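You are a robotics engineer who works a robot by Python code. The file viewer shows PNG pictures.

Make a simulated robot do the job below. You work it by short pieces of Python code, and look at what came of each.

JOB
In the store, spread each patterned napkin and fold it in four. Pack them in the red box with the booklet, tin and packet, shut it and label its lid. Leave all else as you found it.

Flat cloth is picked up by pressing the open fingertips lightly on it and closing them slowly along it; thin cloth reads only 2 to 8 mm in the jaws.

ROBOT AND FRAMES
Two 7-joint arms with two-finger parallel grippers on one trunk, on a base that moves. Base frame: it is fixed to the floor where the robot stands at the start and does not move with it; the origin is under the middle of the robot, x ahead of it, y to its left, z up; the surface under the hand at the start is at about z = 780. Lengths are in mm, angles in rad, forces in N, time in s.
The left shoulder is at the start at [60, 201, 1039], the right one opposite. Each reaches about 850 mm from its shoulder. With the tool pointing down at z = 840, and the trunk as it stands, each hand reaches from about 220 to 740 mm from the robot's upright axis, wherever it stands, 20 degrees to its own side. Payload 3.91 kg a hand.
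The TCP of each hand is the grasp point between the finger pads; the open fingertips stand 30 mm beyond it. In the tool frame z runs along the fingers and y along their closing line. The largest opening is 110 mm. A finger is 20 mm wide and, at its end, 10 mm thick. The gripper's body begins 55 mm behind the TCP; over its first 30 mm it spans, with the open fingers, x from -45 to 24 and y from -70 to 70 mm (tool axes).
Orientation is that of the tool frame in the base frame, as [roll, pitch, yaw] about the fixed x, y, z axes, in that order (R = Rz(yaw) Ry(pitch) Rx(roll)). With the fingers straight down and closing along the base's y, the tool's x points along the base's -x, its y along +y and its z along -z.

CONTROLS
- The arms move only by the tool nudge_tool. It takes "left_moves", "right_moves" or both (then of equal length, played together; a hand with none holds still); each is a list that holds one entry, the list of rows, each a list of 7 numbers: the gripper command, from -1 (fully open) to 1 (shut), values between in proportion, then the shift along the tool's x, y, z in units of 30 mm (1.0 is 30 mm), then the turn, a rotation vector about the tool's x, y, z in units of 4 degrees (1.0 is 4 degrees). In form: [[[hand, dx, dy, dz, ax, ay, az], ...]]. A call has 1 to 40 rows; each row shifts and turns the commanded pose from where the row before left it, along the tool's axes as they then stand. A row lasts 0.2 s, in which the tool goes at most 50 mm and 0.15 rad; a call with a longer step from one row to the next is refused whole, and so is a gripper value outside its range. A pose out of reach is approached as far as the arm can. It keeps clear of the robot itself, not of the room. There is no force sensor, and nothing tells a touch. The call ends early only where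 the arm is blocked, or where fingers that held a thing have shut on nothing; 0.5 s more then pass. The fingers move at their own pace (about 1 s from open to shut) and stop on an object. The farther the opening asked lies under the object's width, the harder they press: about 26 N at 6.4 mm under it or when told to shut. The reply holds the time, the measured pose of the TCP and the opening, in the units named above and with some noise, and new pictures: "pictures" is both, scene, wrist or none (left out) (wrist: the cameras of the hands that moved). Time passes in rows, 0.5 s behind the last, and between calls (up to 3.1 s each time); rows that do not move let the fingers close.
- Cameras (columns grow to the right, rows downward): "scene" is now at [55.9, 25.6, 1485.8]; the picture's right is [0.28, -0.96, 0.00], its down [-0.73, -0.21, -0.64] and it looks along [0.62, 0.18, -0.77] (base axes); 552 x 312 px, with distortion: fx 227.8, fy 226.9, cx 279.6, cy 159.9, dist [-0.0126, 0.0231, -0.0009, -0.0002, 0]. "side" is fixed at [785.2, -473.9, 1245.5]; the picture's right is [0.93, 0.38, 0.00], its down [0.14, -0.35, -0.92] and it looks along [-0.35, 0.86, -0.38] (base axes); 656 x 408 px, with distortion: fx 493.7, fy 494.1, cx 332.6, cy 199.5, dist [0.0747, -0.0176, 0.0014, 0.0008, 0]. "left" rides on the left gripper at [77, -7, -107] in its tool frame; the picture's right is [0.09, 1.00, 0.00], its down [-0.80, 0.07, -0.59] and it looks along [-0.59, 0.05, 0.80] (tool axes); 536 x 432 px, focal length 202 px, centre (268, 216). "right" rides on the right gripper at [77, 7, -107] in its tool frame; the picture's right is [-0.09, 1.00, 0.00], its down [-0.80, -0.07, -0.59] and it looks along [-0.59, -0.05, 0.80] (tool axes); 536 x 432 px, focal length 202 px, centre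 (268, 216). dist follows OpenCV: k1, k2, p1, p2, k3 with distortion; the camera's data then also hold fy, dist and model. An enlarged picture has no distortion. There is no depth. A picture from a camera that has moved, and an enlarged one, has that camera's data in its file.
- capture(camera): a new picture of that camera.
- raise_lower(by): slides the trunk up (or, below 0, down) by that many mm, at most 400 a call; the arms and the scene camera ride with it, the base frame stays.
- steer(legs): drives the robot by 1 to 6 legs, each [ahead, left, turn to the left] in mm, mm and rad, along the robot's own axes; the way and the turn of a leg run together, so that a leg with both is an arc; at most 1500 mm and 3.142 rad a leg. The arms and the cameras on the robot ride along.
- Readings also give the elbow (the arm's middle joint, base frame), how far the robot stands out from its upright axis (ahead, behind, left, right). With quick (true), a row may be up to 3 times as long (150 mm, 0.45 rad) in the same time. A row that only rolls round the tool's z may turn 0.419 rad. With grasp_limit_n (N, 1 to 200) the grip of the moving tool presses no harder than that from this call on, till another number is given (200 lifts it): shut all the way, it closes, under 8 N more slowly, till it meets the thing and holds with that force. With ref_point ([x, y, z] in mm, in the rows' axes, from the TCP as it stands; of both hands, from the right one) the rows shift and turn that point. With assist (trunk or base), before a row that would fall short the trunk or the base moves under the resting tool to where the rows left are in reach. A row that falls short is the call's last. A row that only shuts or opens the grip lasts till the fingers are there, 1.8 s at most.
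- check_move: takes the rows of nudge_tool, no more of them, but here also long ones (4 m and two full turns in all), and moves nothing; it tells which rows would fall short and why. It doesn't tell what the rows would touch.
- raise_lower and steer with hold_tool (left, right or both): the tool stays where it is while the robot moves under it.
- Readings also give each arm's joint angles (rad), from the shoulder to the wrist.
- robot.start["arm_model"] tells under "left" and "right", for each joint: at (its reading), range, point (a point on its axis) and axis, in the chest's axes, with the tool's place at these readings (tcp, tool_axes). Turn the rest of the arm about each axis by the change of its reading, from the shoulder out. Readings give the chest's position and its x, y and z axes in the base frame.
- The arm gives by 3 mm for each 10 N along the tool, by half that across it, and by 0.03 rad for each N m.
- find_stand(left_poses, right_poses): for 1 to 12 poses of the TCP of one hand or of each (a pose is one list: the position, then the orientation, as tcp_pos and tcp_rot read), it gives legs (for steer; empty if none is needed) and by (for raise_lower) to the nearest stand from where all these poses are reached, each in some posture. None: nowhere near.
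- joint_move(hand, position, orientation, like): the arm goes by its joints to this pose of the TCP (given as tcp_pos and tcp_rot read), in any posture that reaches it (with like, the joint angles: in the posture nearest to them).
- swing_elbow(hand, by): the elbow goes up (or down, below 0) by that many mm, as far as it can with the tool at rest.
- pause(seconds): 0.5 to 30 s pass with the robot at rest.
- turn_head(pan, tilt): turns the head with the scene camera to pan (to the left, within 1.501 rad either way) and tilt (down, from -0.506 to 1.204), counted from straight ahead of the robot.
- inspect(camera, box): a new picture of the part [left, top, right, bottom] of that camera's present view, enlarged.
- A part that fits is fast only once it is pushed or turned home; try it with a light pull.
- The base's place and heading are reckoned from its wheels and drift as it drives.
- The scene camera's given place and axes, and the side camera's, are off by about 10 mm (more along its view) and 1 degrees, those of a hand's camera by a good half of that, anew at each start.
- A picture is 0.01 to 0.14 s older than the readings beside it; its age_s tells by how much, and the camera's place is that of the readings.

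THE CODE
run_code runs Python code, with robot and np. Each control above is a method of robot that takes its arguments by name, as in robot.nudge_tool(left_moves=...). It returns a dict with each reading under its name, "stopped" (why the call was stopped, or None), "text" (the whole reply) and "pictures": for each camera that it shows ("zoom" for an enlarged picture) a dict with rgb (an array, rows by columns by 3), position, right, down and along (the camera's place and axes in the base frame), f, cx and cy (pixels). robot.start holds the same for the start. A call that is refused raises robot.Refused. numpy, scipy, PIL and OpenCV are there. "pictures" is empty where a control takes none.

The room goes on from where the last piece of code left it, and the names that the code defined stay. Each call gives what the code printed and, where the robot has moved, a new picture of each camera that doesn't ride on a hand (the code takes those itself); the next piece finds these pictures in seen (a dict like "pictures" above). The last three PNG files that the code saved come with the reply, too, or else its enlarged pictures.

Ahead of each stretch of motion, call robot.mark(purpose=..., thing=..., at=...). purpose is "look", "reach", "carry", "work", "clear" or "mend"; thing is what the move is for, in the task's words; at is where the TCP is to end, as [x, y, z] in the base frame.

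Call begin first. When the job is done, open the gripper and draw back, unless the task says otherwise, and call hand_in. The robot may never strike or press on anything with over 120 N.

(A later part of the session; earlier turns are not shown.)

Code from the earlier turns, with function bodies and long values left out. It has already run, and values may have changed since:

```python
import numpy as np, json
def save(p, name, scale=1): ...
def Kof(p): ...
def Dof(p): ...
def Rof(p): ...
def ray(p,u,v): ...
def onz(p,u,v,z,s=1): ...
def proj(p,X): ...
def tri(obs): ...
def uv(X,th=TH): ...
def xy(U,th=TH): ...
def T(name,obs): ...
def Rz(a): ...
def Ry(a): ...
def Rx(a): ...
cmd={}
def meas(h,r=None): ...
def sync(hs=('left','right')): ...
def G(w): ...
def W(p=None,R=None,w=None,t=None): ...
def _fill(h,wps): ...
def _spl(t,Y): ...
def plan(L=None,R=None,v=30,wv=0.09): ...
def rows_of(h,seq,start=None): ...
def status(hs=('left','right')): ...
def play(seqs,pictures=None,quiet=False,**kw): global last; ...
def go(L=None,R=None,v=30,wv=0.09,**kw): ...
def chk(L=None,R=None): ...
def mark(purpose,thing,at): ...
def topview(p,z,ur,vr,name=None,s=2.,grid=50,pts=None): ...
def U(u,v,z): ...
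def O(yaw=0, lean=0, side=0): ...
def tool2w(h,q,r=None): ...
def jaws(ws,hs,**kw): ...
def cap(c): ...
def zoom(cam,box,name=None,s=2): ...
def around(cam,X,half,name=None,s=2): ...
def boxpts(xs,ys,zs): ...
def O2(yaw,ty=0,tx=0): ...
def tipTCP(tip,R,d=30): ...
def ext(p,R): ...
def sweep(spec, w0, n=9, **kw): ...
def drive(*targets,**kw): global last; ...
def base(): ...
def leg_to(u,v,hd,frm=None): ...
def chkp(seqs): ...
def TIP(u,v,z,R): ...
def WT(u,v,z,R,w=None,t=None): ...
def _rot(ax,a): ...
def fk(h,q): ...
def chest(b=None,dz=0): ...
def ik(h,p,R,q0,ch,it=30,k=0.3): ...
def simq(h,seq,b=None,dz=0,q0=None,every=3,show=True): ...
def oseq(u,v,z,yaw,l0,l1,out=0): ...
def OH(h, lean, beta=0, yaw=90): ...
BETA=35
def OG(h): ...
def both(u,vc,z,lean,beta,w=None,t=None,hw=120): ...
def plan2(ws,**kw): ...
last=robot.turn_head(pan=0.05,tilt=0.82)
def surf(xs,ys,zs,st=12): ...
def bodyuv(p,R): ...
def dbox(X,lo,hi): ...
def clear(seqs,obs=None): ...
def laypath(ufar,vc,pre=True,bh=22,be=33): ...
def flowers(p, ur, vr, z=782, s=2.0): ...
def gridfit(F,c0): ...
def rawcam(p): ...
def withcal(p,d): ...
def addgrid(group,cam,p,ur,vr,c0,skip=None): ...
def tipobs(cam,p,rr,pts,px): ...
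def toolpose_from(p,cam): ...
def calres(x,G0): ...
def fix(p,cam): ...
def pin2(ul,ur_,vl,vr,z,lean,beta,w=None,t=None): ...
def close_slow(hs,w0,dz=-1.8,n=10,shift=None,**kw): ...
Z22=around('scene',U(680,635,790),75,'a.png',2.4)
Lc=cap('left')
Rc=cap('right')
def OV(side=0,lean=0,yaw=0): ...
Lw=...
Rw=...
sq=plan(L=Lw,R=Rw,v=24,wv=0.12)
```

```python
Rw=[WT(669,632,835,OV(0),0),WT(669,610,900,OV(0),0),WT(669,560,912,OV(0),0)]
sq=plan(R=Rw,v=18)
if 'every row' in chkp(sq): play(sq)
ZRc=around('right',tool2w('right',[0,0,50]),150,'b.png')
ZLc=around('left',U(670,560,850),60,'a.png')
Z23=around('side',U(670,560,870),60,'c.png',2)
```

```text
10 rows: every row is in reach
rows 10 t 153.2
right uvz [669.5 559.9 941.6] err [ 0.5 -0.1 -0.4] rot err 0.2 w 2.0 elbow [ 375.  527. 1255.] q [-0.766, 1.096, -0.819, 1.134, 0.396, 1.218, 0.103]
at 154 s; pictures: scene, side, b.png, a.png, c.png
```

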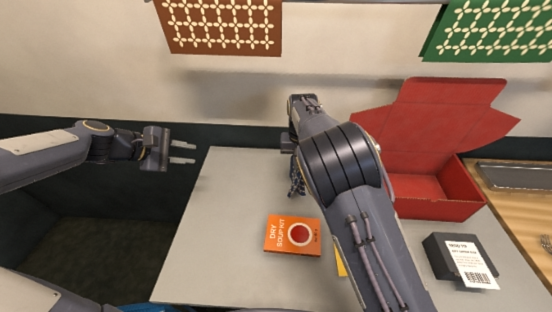

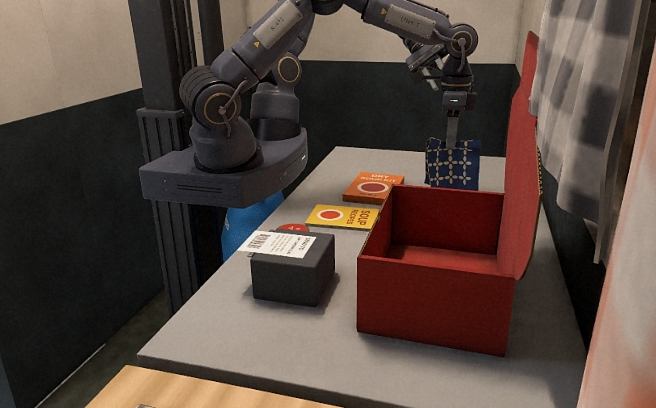

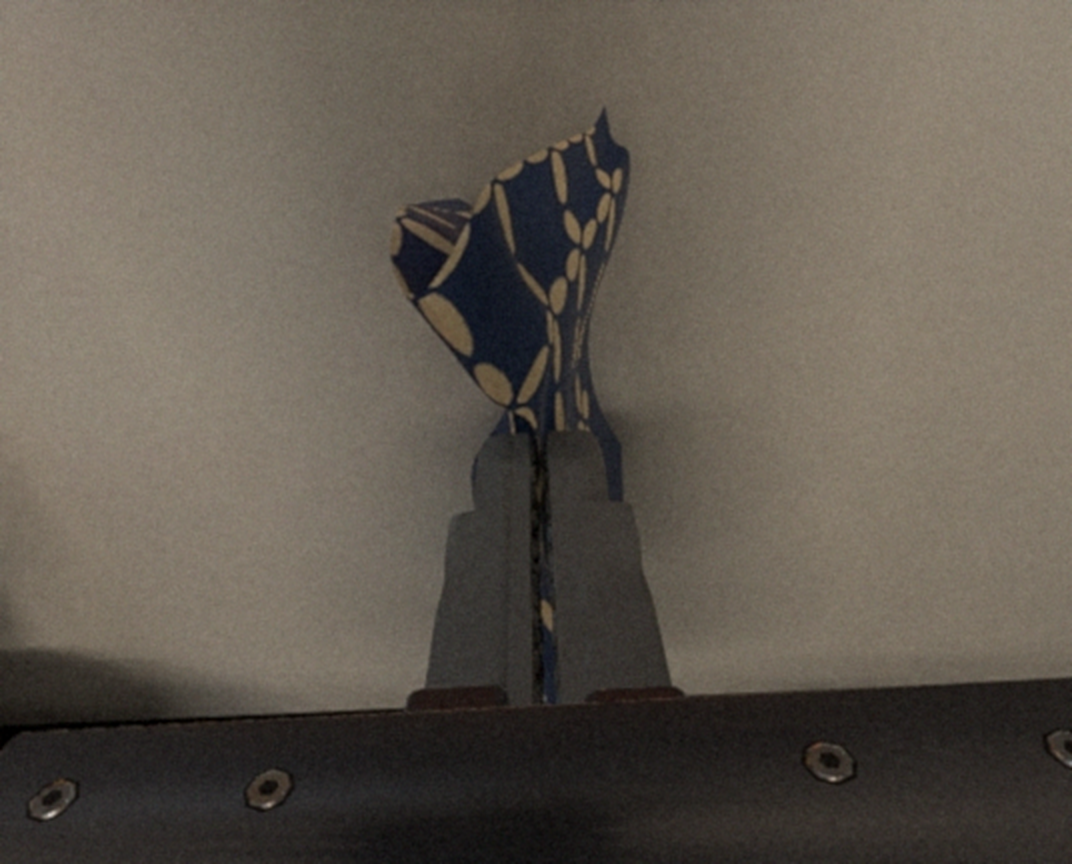

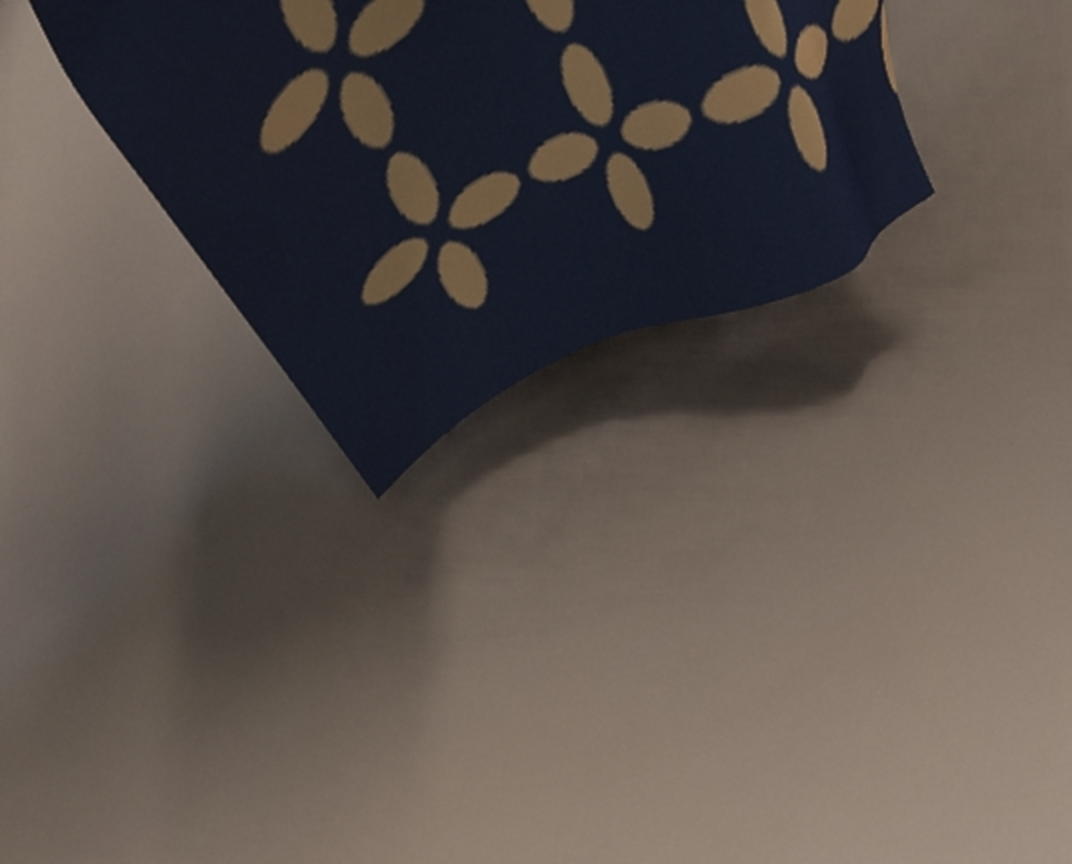

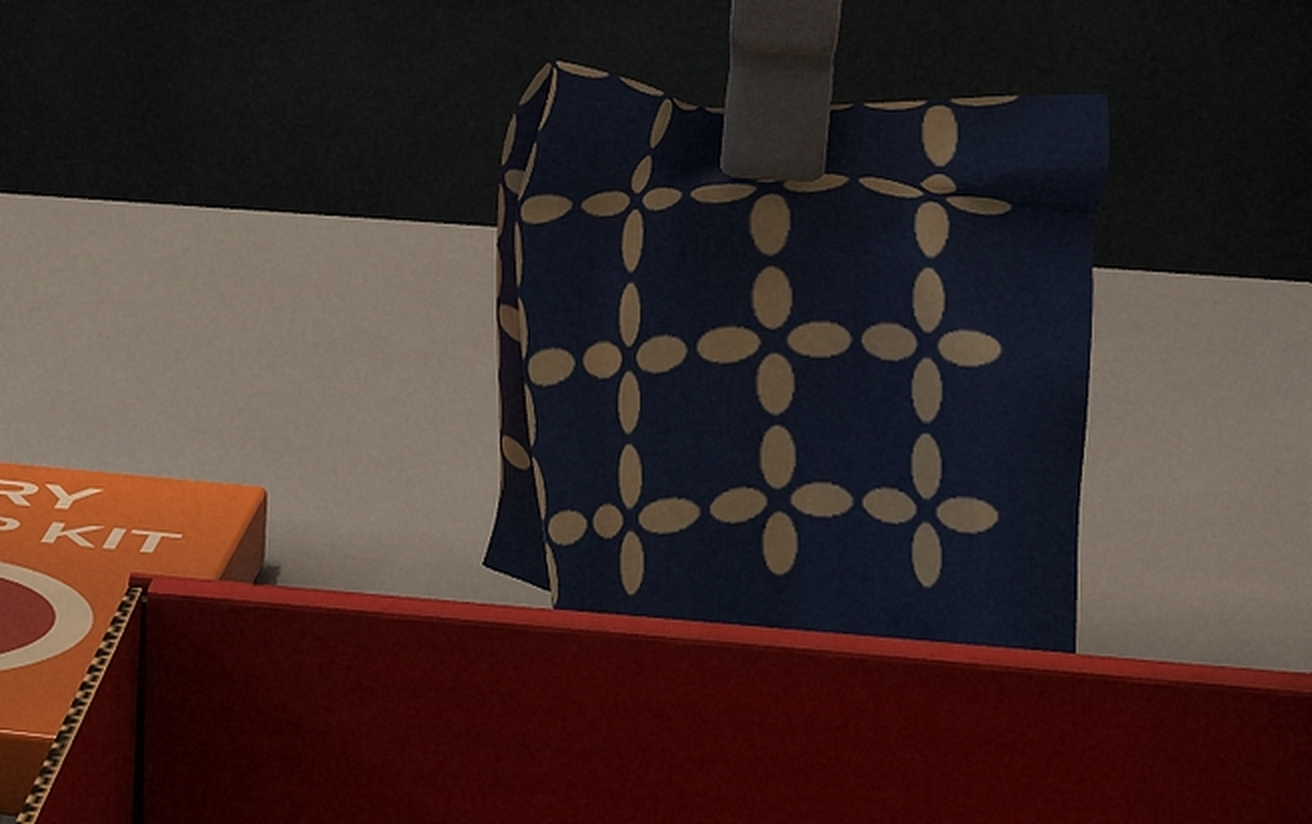

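```python
def layq(h,u,vh,zt=780,v0=None):
    # lay a hanging quarter: hems end at vh, the hand moves to +v
    return [WT(u,vh+25,zt+140,OV(-3),0),WT(u,vh-14,zt+126,OV(-8),0),WT(u,vh-4,zt+106,OV(-11),0),WT(u,vh+30,zt+88,OV(-15),0),
            WT(u,vh+78,zt+44,OV(-20),0),WT(u,vh+104,zt+19,OV(-24),0),WT(u,vh+110,zt+10,OV(-24),0,t=1.5)]
def relq(h,u,vh,zt=780):
    return [WT(u,vh+120,zt+15,OV(-20),32,t=3),WT(u,vh+142,zt+22,OV(-14),42,t=2),WT(u-10,vh+160,zt+70,OV(-8),50)]
Rw=layq('right',672,342); sq=plan(R=Rw,v=18); clear(sq)
mark('carry','blue patterned napkin, folded in four',Rw[-1]['p'])
if 'every row' in chkp(sq):
    play(sq,quiet=True)
    Rw=relq('right',672,342); mark('clear','blue patterned napkin',Rw[-1]['p']); go(R=Rw,v=16)
ZRc=around('right',U(670,410,790),130,'b.png')
save(cap('left'),'a.png',2)
```

```text
right clearance {}
24 rows: every row is in reach
rows 9 t 161.8
right uvz [662.7 505.9 878.5] err [ 0.7 -0.2 -1.2] rot err 0.2 w 50.4 elbow [ 388.  540. 1233.] q [-0.747, 1.178, -0.871, 1.255, 0.36, 1.072, 0.056]
at 162 s; pictures: scene, side, b.png, a.png
```

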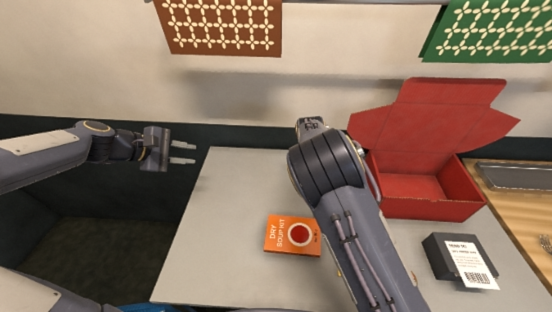

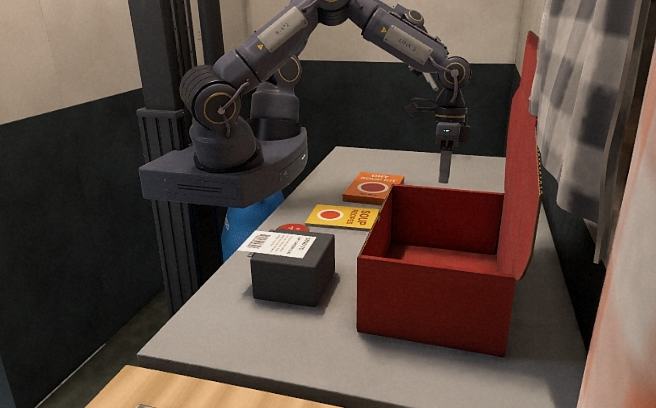

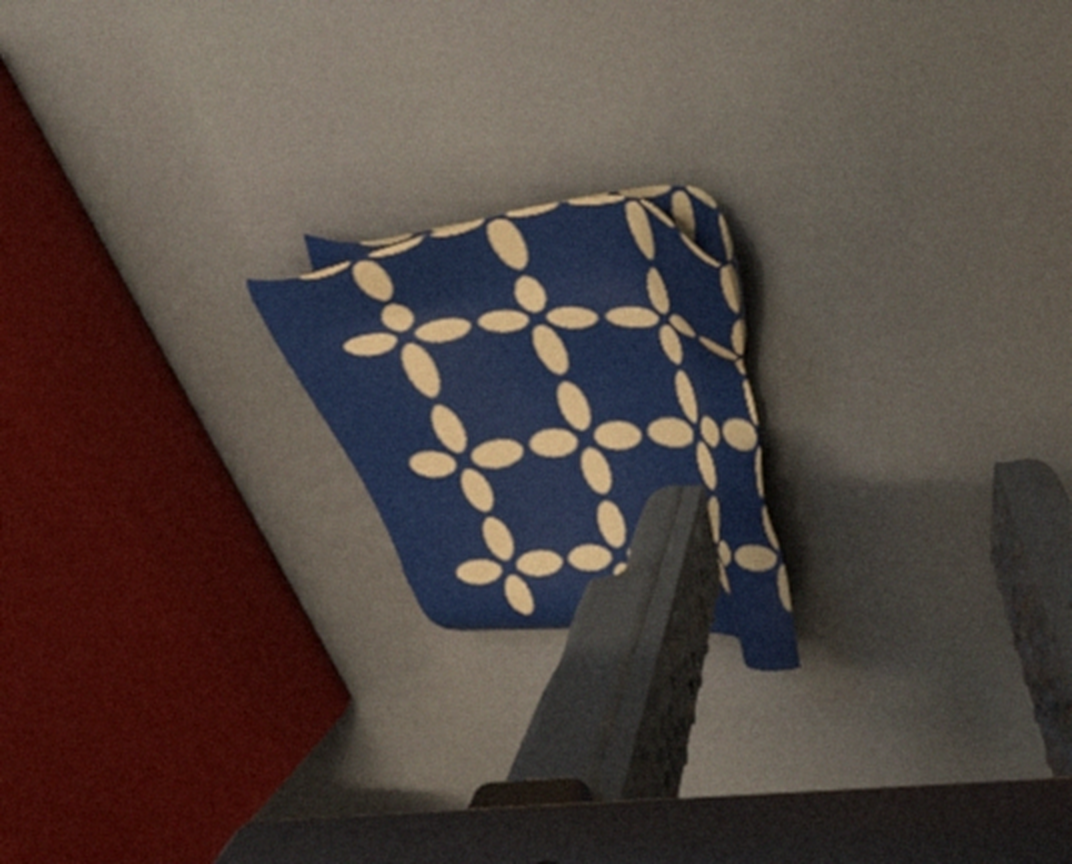

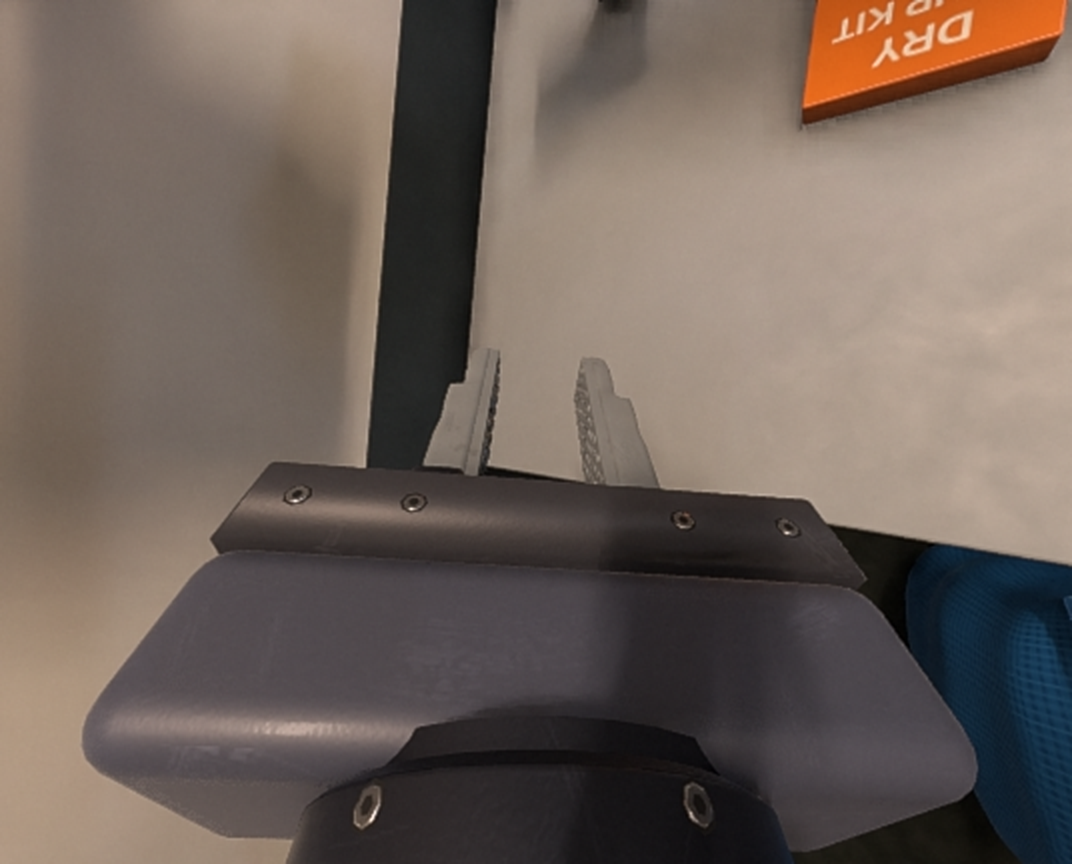

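```python
def onu(p,x,y,u,s=1):
    o,d=ray(p,(x+.5)/s-.5,(y+.5)/s-.5); o=uv(o); d=uv(d); return o+d*(u-o[0])/d[0]
Pc=cap('scene'); print(onu(Pc,428,134,748,2.5),onu(Pc,701,143,748,2.5))
Lw=[WT(630,872,1030,OH('left',48,38),32),WT(660,875,1110,OH('left',72,40),32),WT(712,875,1185,OH('left',108,BETA+2),32),WT(746,873,1210,OG('left'),32)]
Rw=[WT(630,540,930,OH('right',14,12,28),45),WT(640,600,1080,OH('right',60,42,75),36),WT(705,625,1180,OH('right',106,BETA+8),32),WT(746,633,1210,OG('right'),32)]
sq=plan(L=Lw,R=Rw,v=40,wv=0.12); clear(sq)
mark('reach','brown patterned napkin, front corners',Lw[-1]['p'])
if 'every row' in chkp(sq):
    play(sq)
    ZLa=around('left',tool2w('left',[0,0,30]),130,'a.png'); ZRa=around('right',tool2w('right',[0,0,30]),130,'b.png')
    Z19=around('scene',U(750,752,1250),75,'c.png',2.4)
```

```text
[ 748.   895.5 1240.5] [ 748.   622.  1238.3]
  left clearance {}
  right clearance {}
26 rows: every row is in reach
rows 26 t 167.4
left uvz [ 729.6  889.6 1192. ] err [ 1.  -0.6 -0.6] rot err 0.4 w 30.8 elbow [ 308. 1087. 1091.] q [1.061, 1.105, 1.318, 1.382, 1.155, 0.834, -1.351]
right uvz [ 728.7  615.1 1191.2] err [ 0.1 -0.7 -1.4] rot err 0.2 w 31.4 elbow [ 385.  436. 1285.] q [-0.532, 0.888, -0.414, 1.555, 2.697, 1.436, -1.716]
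at 167 s; pictures: scene, side, a.png, b.png, c.png
```

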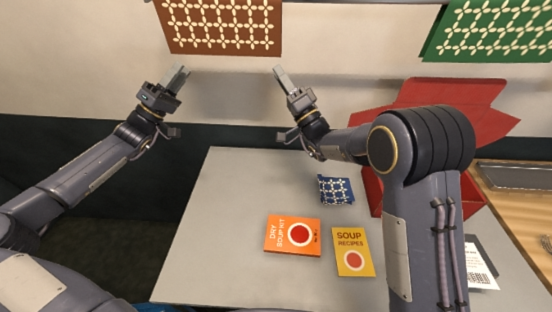

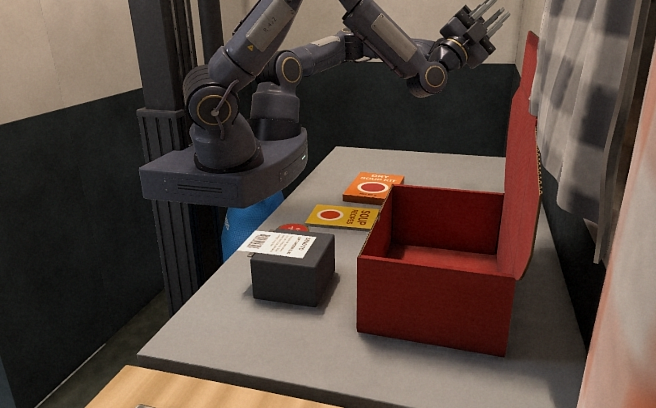

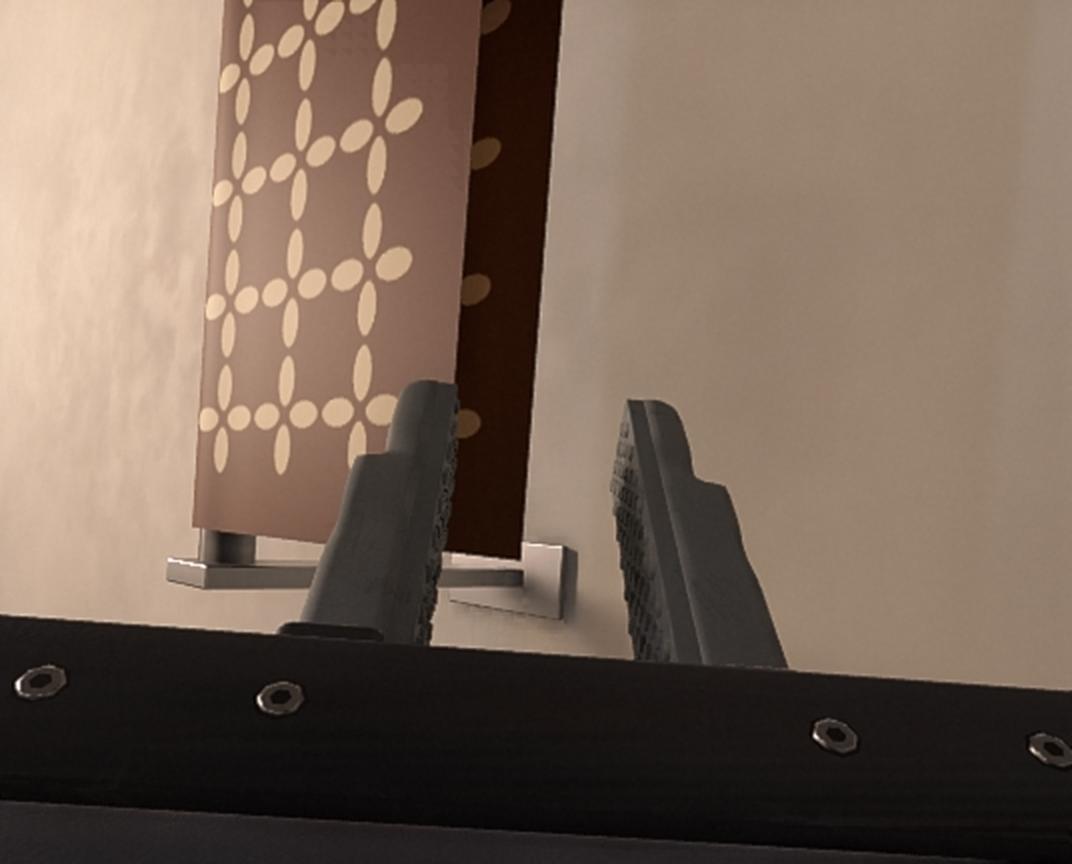

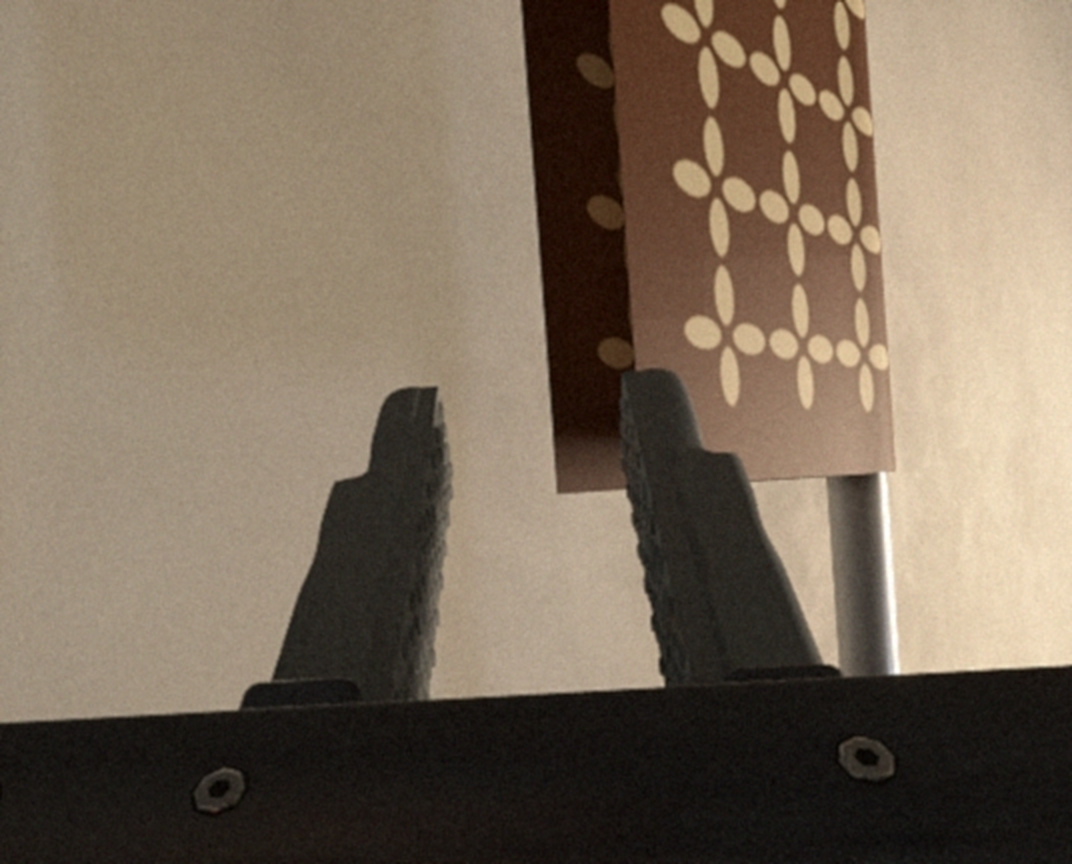

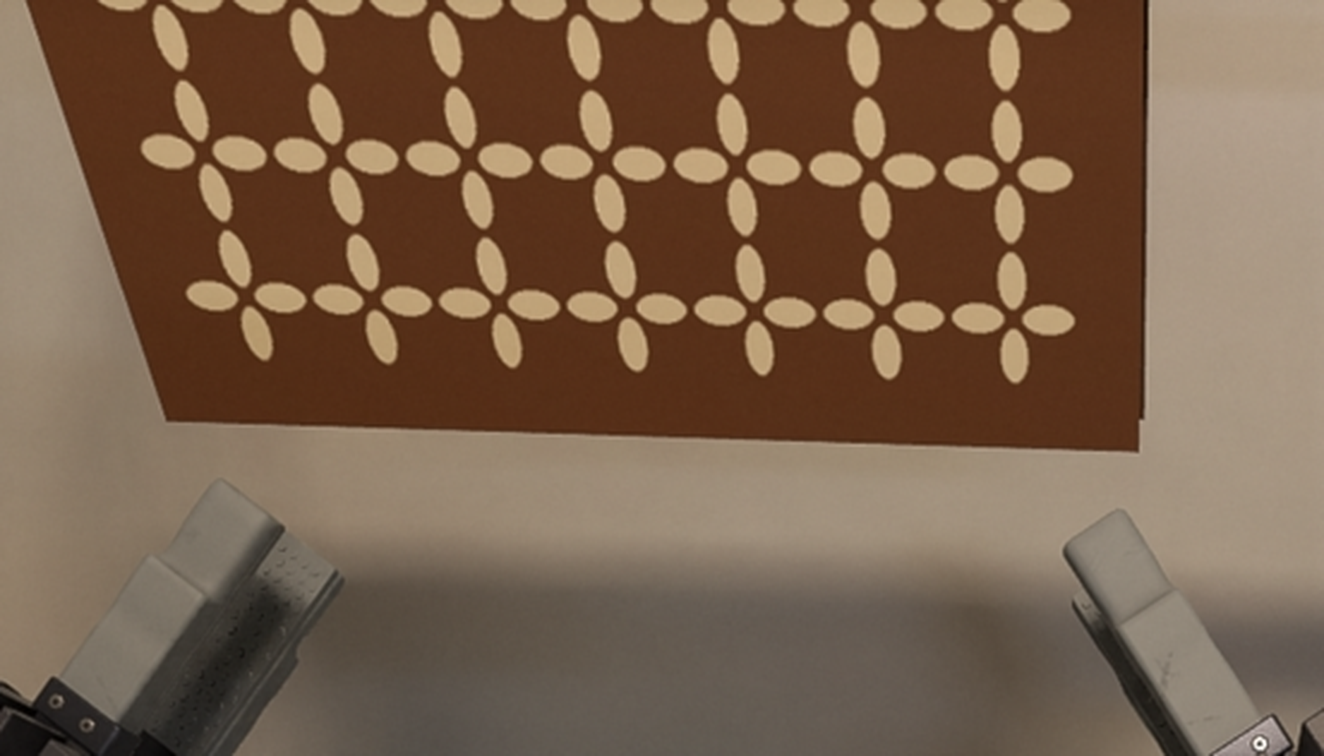

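```python
fl=uv(T('flower L',[(ZLa,359,411,2),(Z19,246,297,2.4)])); fr=uv(T('flower R',[(ZRa,726,336,2),(Z19,1013,319,2.4)]))
print(np.linalg.norm(fl-fr))
T('back R',[(ZRa,557,493,2),(Z19,1144,419,2.4)])
print(onu(Z19,166,421,fl[0],2.4),onu(Z19,1139,451,fr[0],2.4))
Zb=around('scene',U(670,410,790),32,'a.png',2.4)
topview(Zb,785,(580,770),(310,510),'b.png',4,grid=20)
```

```text
flower L [ 646.7  943.3 1272.1] uv [ 749.3  864.  1272.1] [1.0, 1.0]
flower R [ 667.1  734.8 1271.6] uv [ 746.   654.6 1271.6] [0.8, 0.8]
209.47786620868771
back R [ 694.9  703.5 1236.5] uv [ 770.1  620.3 1236.5] [1.0, 1.0]
[ 749.3  896.9 1238.1] [ 746.   619.8 1237.5]
at 167 s; pictures: a.png, b.png
```

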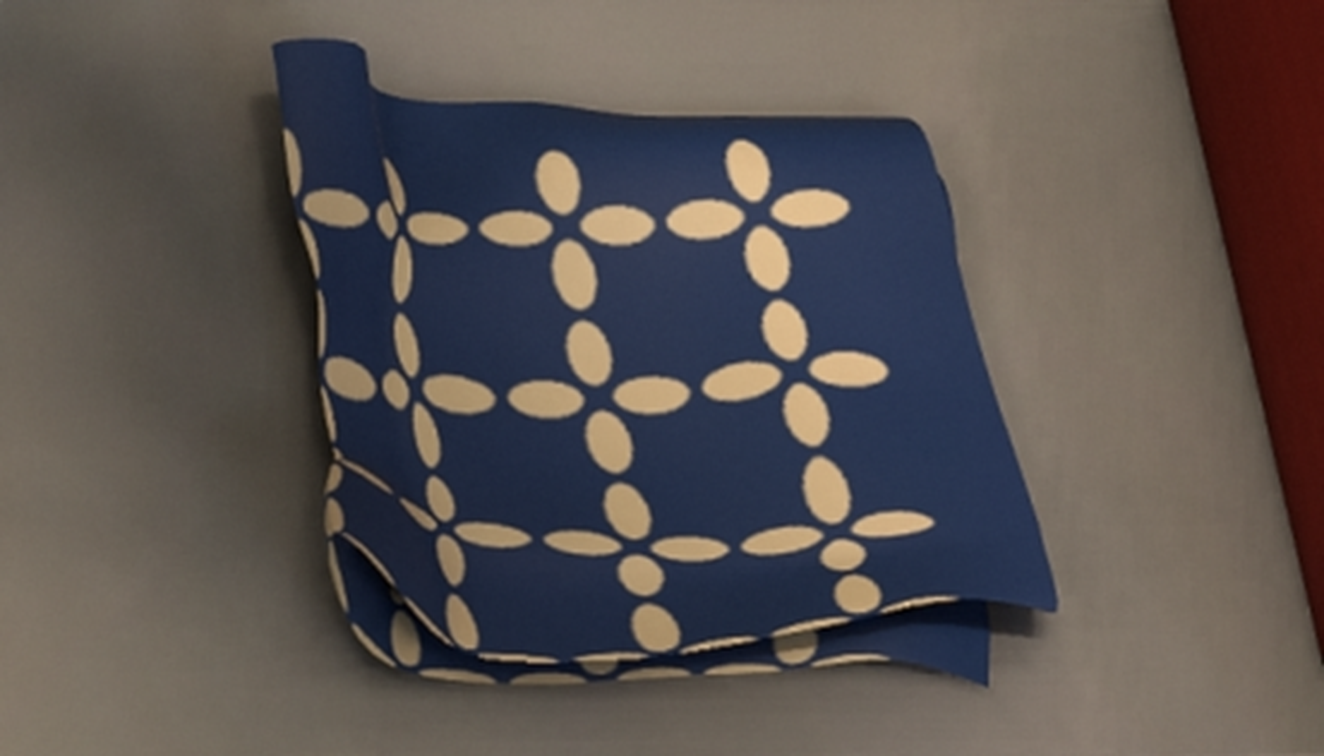

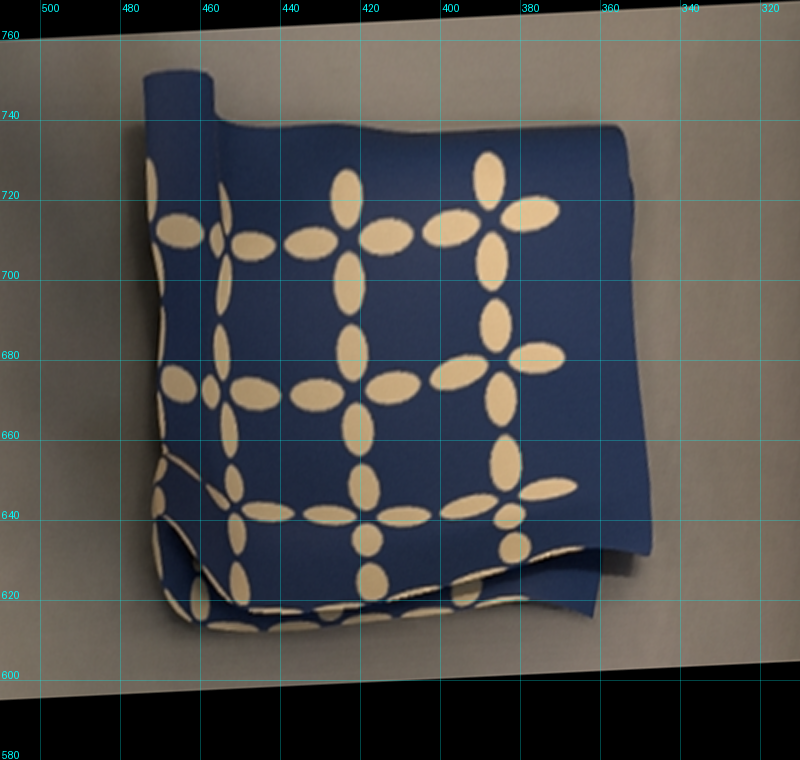

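```python
def rail_up(ul,vl,ur_,vr):
    return go(L=[WT(ul,vl,1224,OG('left'),32),WT(ul,vl,1263,OG('left'),32)],R=[WT(ur_,vr,1224,OG('right'),32),WT(ur_,vr,1263,OG('right'),32)],v=12,quiet=True)
def shut(hs,ws_=(22,12,0,0,0),**kw):
    return play({h:[(cmd[h][0]+[0,0,0.05*(1 if i%2==0 else 0)],cmd[h][1],G(w)) for i,w in enumerate(ws_)] for h in hs},**kw)
mark('reach','brown patterned napkin, front corners',TIP(748,878,1263,OG('left')))
rail_up(747.5,878,745,640)
ZLc=around('left',tool2w('left',[0,0,30]),110,'a.png'); ZRc=around('right',tool2w('right',[0,0,30]),110,'b.png')
```

```text
at 169 s; pictures: scene, side, a.png, b.png
```

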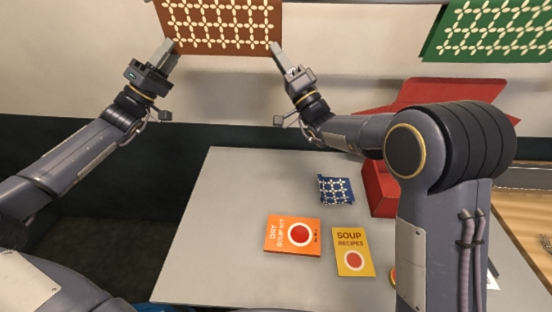

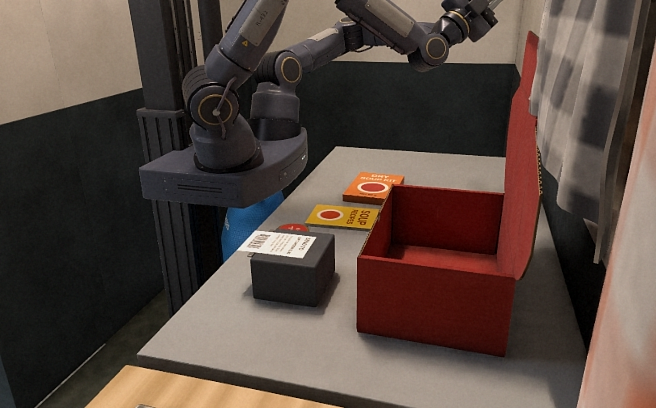

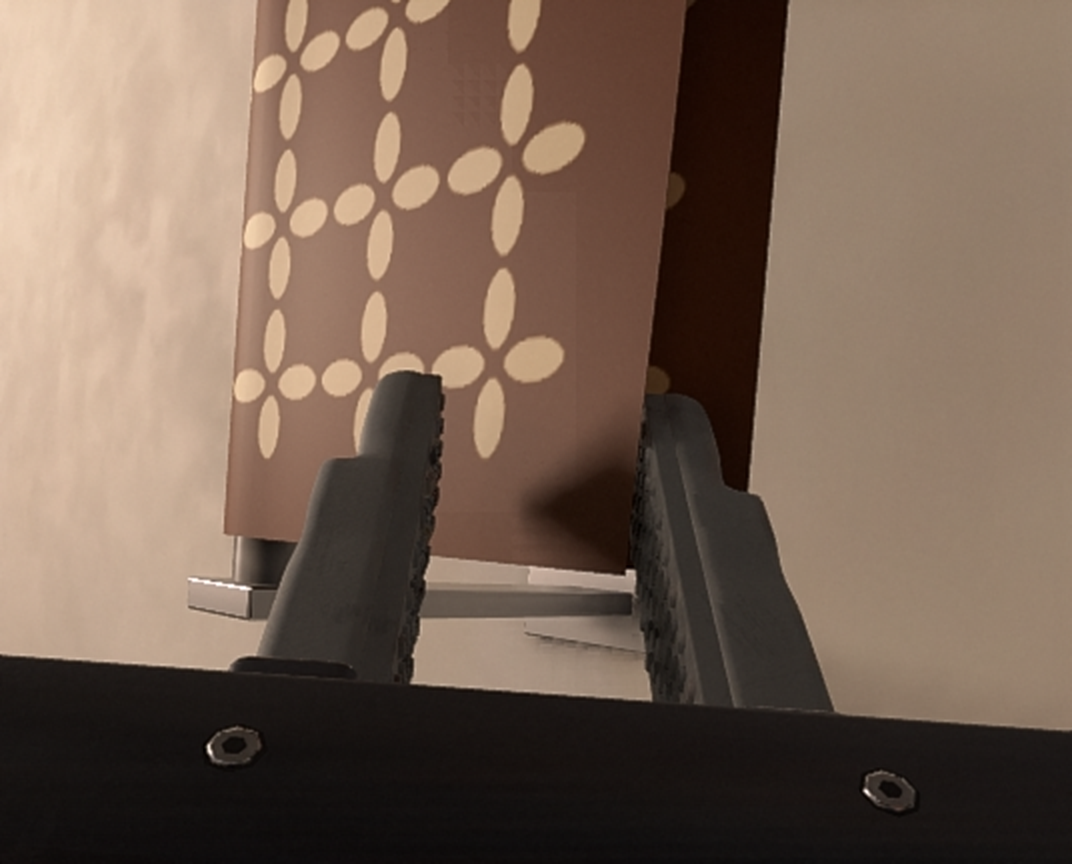

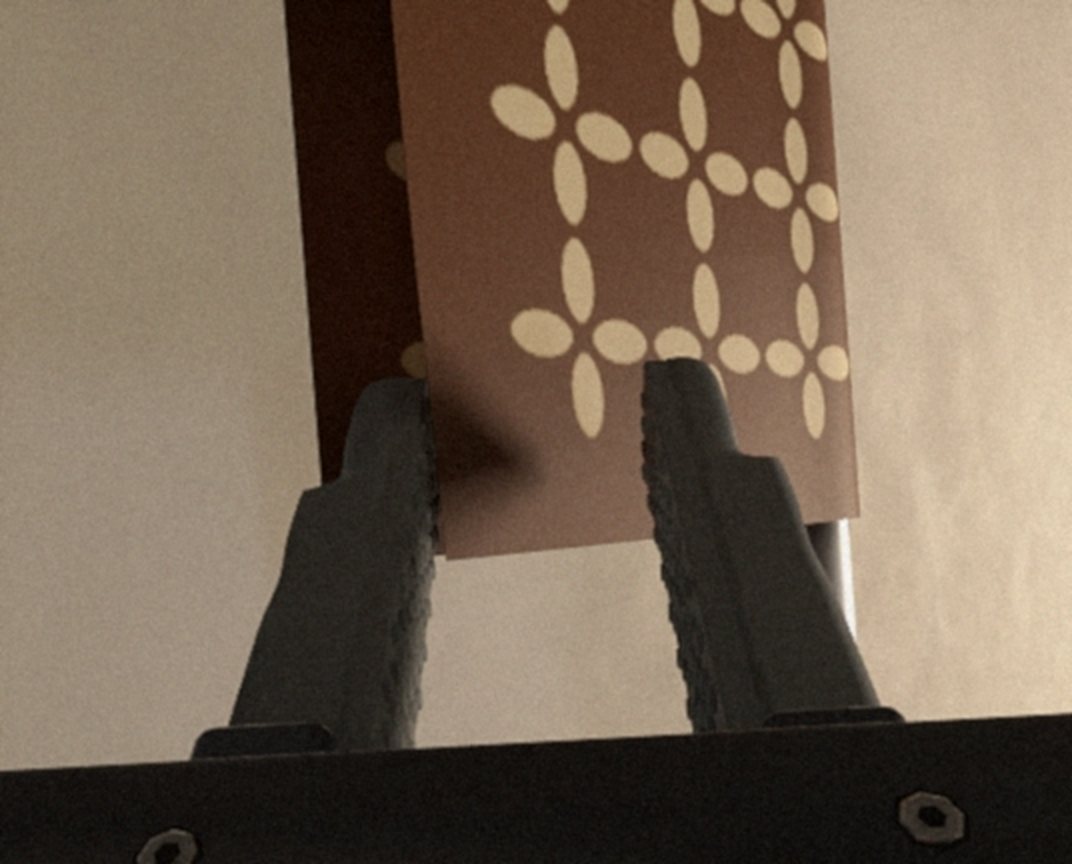

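```python
shut(['left','right'])
def pull(vc,hw=119):
    return [both(700,vc,1262,133,35,0,hw=hw),both(610,vc,1272,116,35,hw=hw),both(535,vc,1265,97,35,hw=hw),both(525,vc,1215,82,35,hw=hw),both(590,vc,1135,72,34,hw=hw)]
ws=pull(759); sq=plan2(ws,v=22,wv=0.09); clear(sq)
mark('carry','brown patterned napkin',ws[-1]['left']['p'])
if min(last['left_grip_width'],last['right_grip_width'])>0.8 and 'every row' in chkp(sq): play(sq)
Z20=around('scene',U(600,759,1050),100,'a.png',2.4)
```

```text
rows 5 t 180.5
left uvz [ 731.3  895.  1245. ] err [ 1.2 -0.2 -0.7] rot err 0.3 w 1.7 elbow [ 306. 1081. 1122.] q [1.038, 1.012, 1.347, 1.335, 1.176, 0.796, -1.262]
right uvz [ 727.3  622.1 1244.5] err [-0.3 -0.7 -1.2] rot err 0.3 w 1.7 elbow [ 361.  427. 1306.] q [-0.576, 0.796, -0.408, 1.522, 2.679, 1.304, -1.691]
  left clearance {}
  right clearance {}
18 rows: every row is in reach
rows 18 t 185.2
left uvz [ 567.3  895.1 1141.5] err [ 0.9  0.4 -1.2] rot err 0.2 w 1.7 elbow [  99. 1055. 1239.] q [1.901, 0.602, 1.819, 1.957, 0.323, 0.468, 0.386]
right uvz [ 565.7  622.7 1140.8] err [-0.6 -0.6 -1.9] rot err 0.3 w 1.7 elbow [ 150.  457. 1369.] q [-1.616, 0.564, -1.274, 2.136, 2.449, 0.511, -0.628]
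at 185 s; pictures: scene, side, a.png
```

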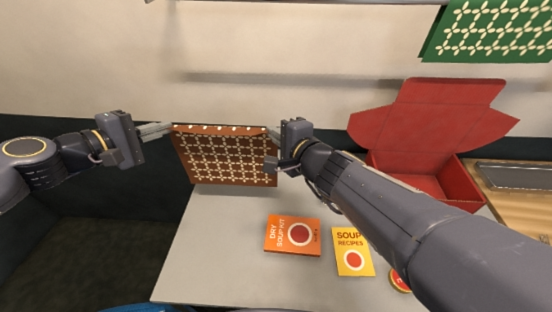

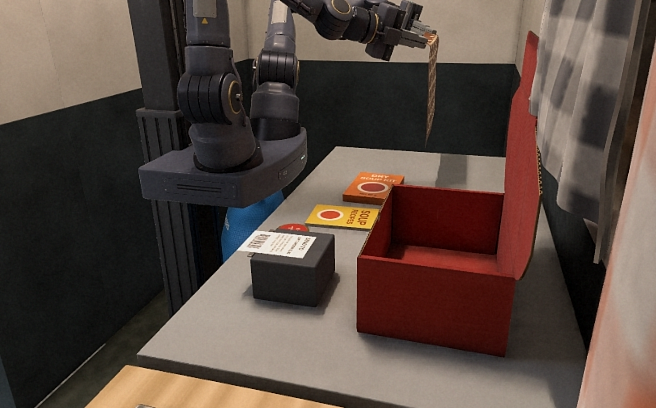

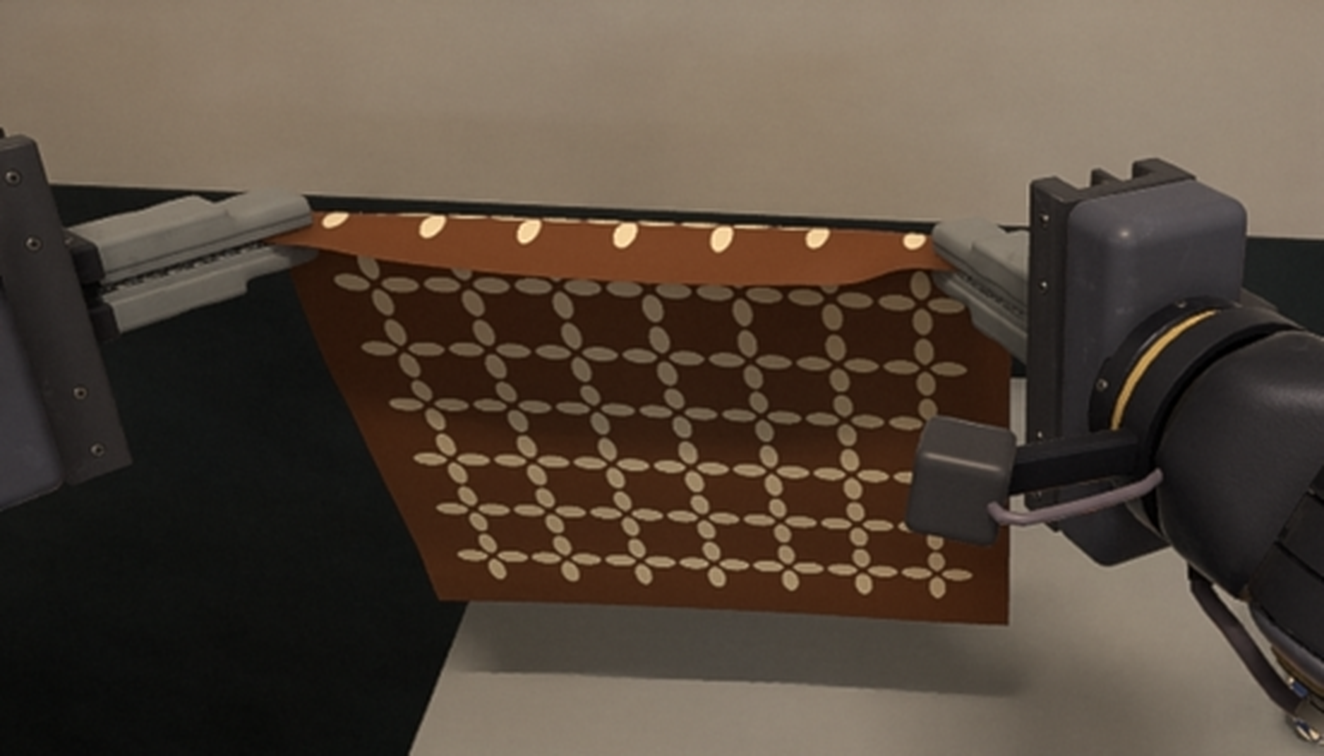

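```python
def lay_full(vc,hw=119,ufar=860,vpre=None):
    e=ufar-254; b=lambda *a,**k: both(*a,hw=hw,**k)
    return [b(ufar-150,vc if vpre is None else vpre,1100,70,32,0),b(ufar-25,vc,1068,70,30),b(ufar+6,vc,1042,68,30),b(ufar-24,vc,1020,63,30),
            b(e+112,vc,890,42,32),b(e+28,vc,822,22,33),b(e+5,vc,803,18,33),b(e+2,vc,794,16,33,t=1.5)]
def rel_full(vc,hw=119,ufar=860):
    e=ufar-254
    return [both(e+1,vc,797,16,33,34,t=3,hw=hw),both(e-1,vc,825,15,31,44,hw=hw+17,t=2),both(e+25,vc,875,11,20,62,hw=hw+26)]
ws=lay_full(757); sq=plan2(ws,v=26,wv=0.09); clear(sq)
mark('carry','brown patterned napkin',ws[-1]['left']['p'])
if 'every row' in chkp(sq):
    play(sq,quiet=True)
    ws=rel_full(757); mark('clear','brown patterned napkin',ws[-1]['left']['p']); play(plan2(ws,v=18))
    Z22=around('scene',U(715,757,790),75,'a.png',2.4)
    Lb=cap('left'); Rb=cap('right')
    for nm,p_ in (('scene',Z22),('left',Lb),('right',Rb)): print(nm,gridfit(flowers(p_,(540,900),(580,940)),np.array([713,757])))
```

```text
left clearance {}
  right clearance {'packet': (29, 25)}
26 rows: every row is in reach
rows 9 t 194.3
left uvz [627.5 912.7 902.6] err [ 1.8  0.5 -0.1] rot err 0.2 w 62.2 elbow [ 327.  977. 1264.] q [0.545, 0.611, 0.265, 1.513, -0.117, 0.86, 1.236]
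right uvz [624.7 600.6 902.1] err [-0.9 -1.1 -0.6] rot err 0.2 w 61.6 elbow [ 332.  560. 1270.] q [-0.956, 1.084, -0.979, 1.593, 1.094, 0.878, 1.121]
scene (37, [[715.13, 757.25], [34.87, -0.32], [0.34, 34.92]], 1.1)
left (24, [[714.86, 757.97], [34.69, -0.44], [0.29, 34.66]], 0.5)
right (24, [[714.72, 757.81], [34.76, -0.32], [0.31, 34.79]], 0.3)
at 194 s; pictures: scene, side, a.png
```

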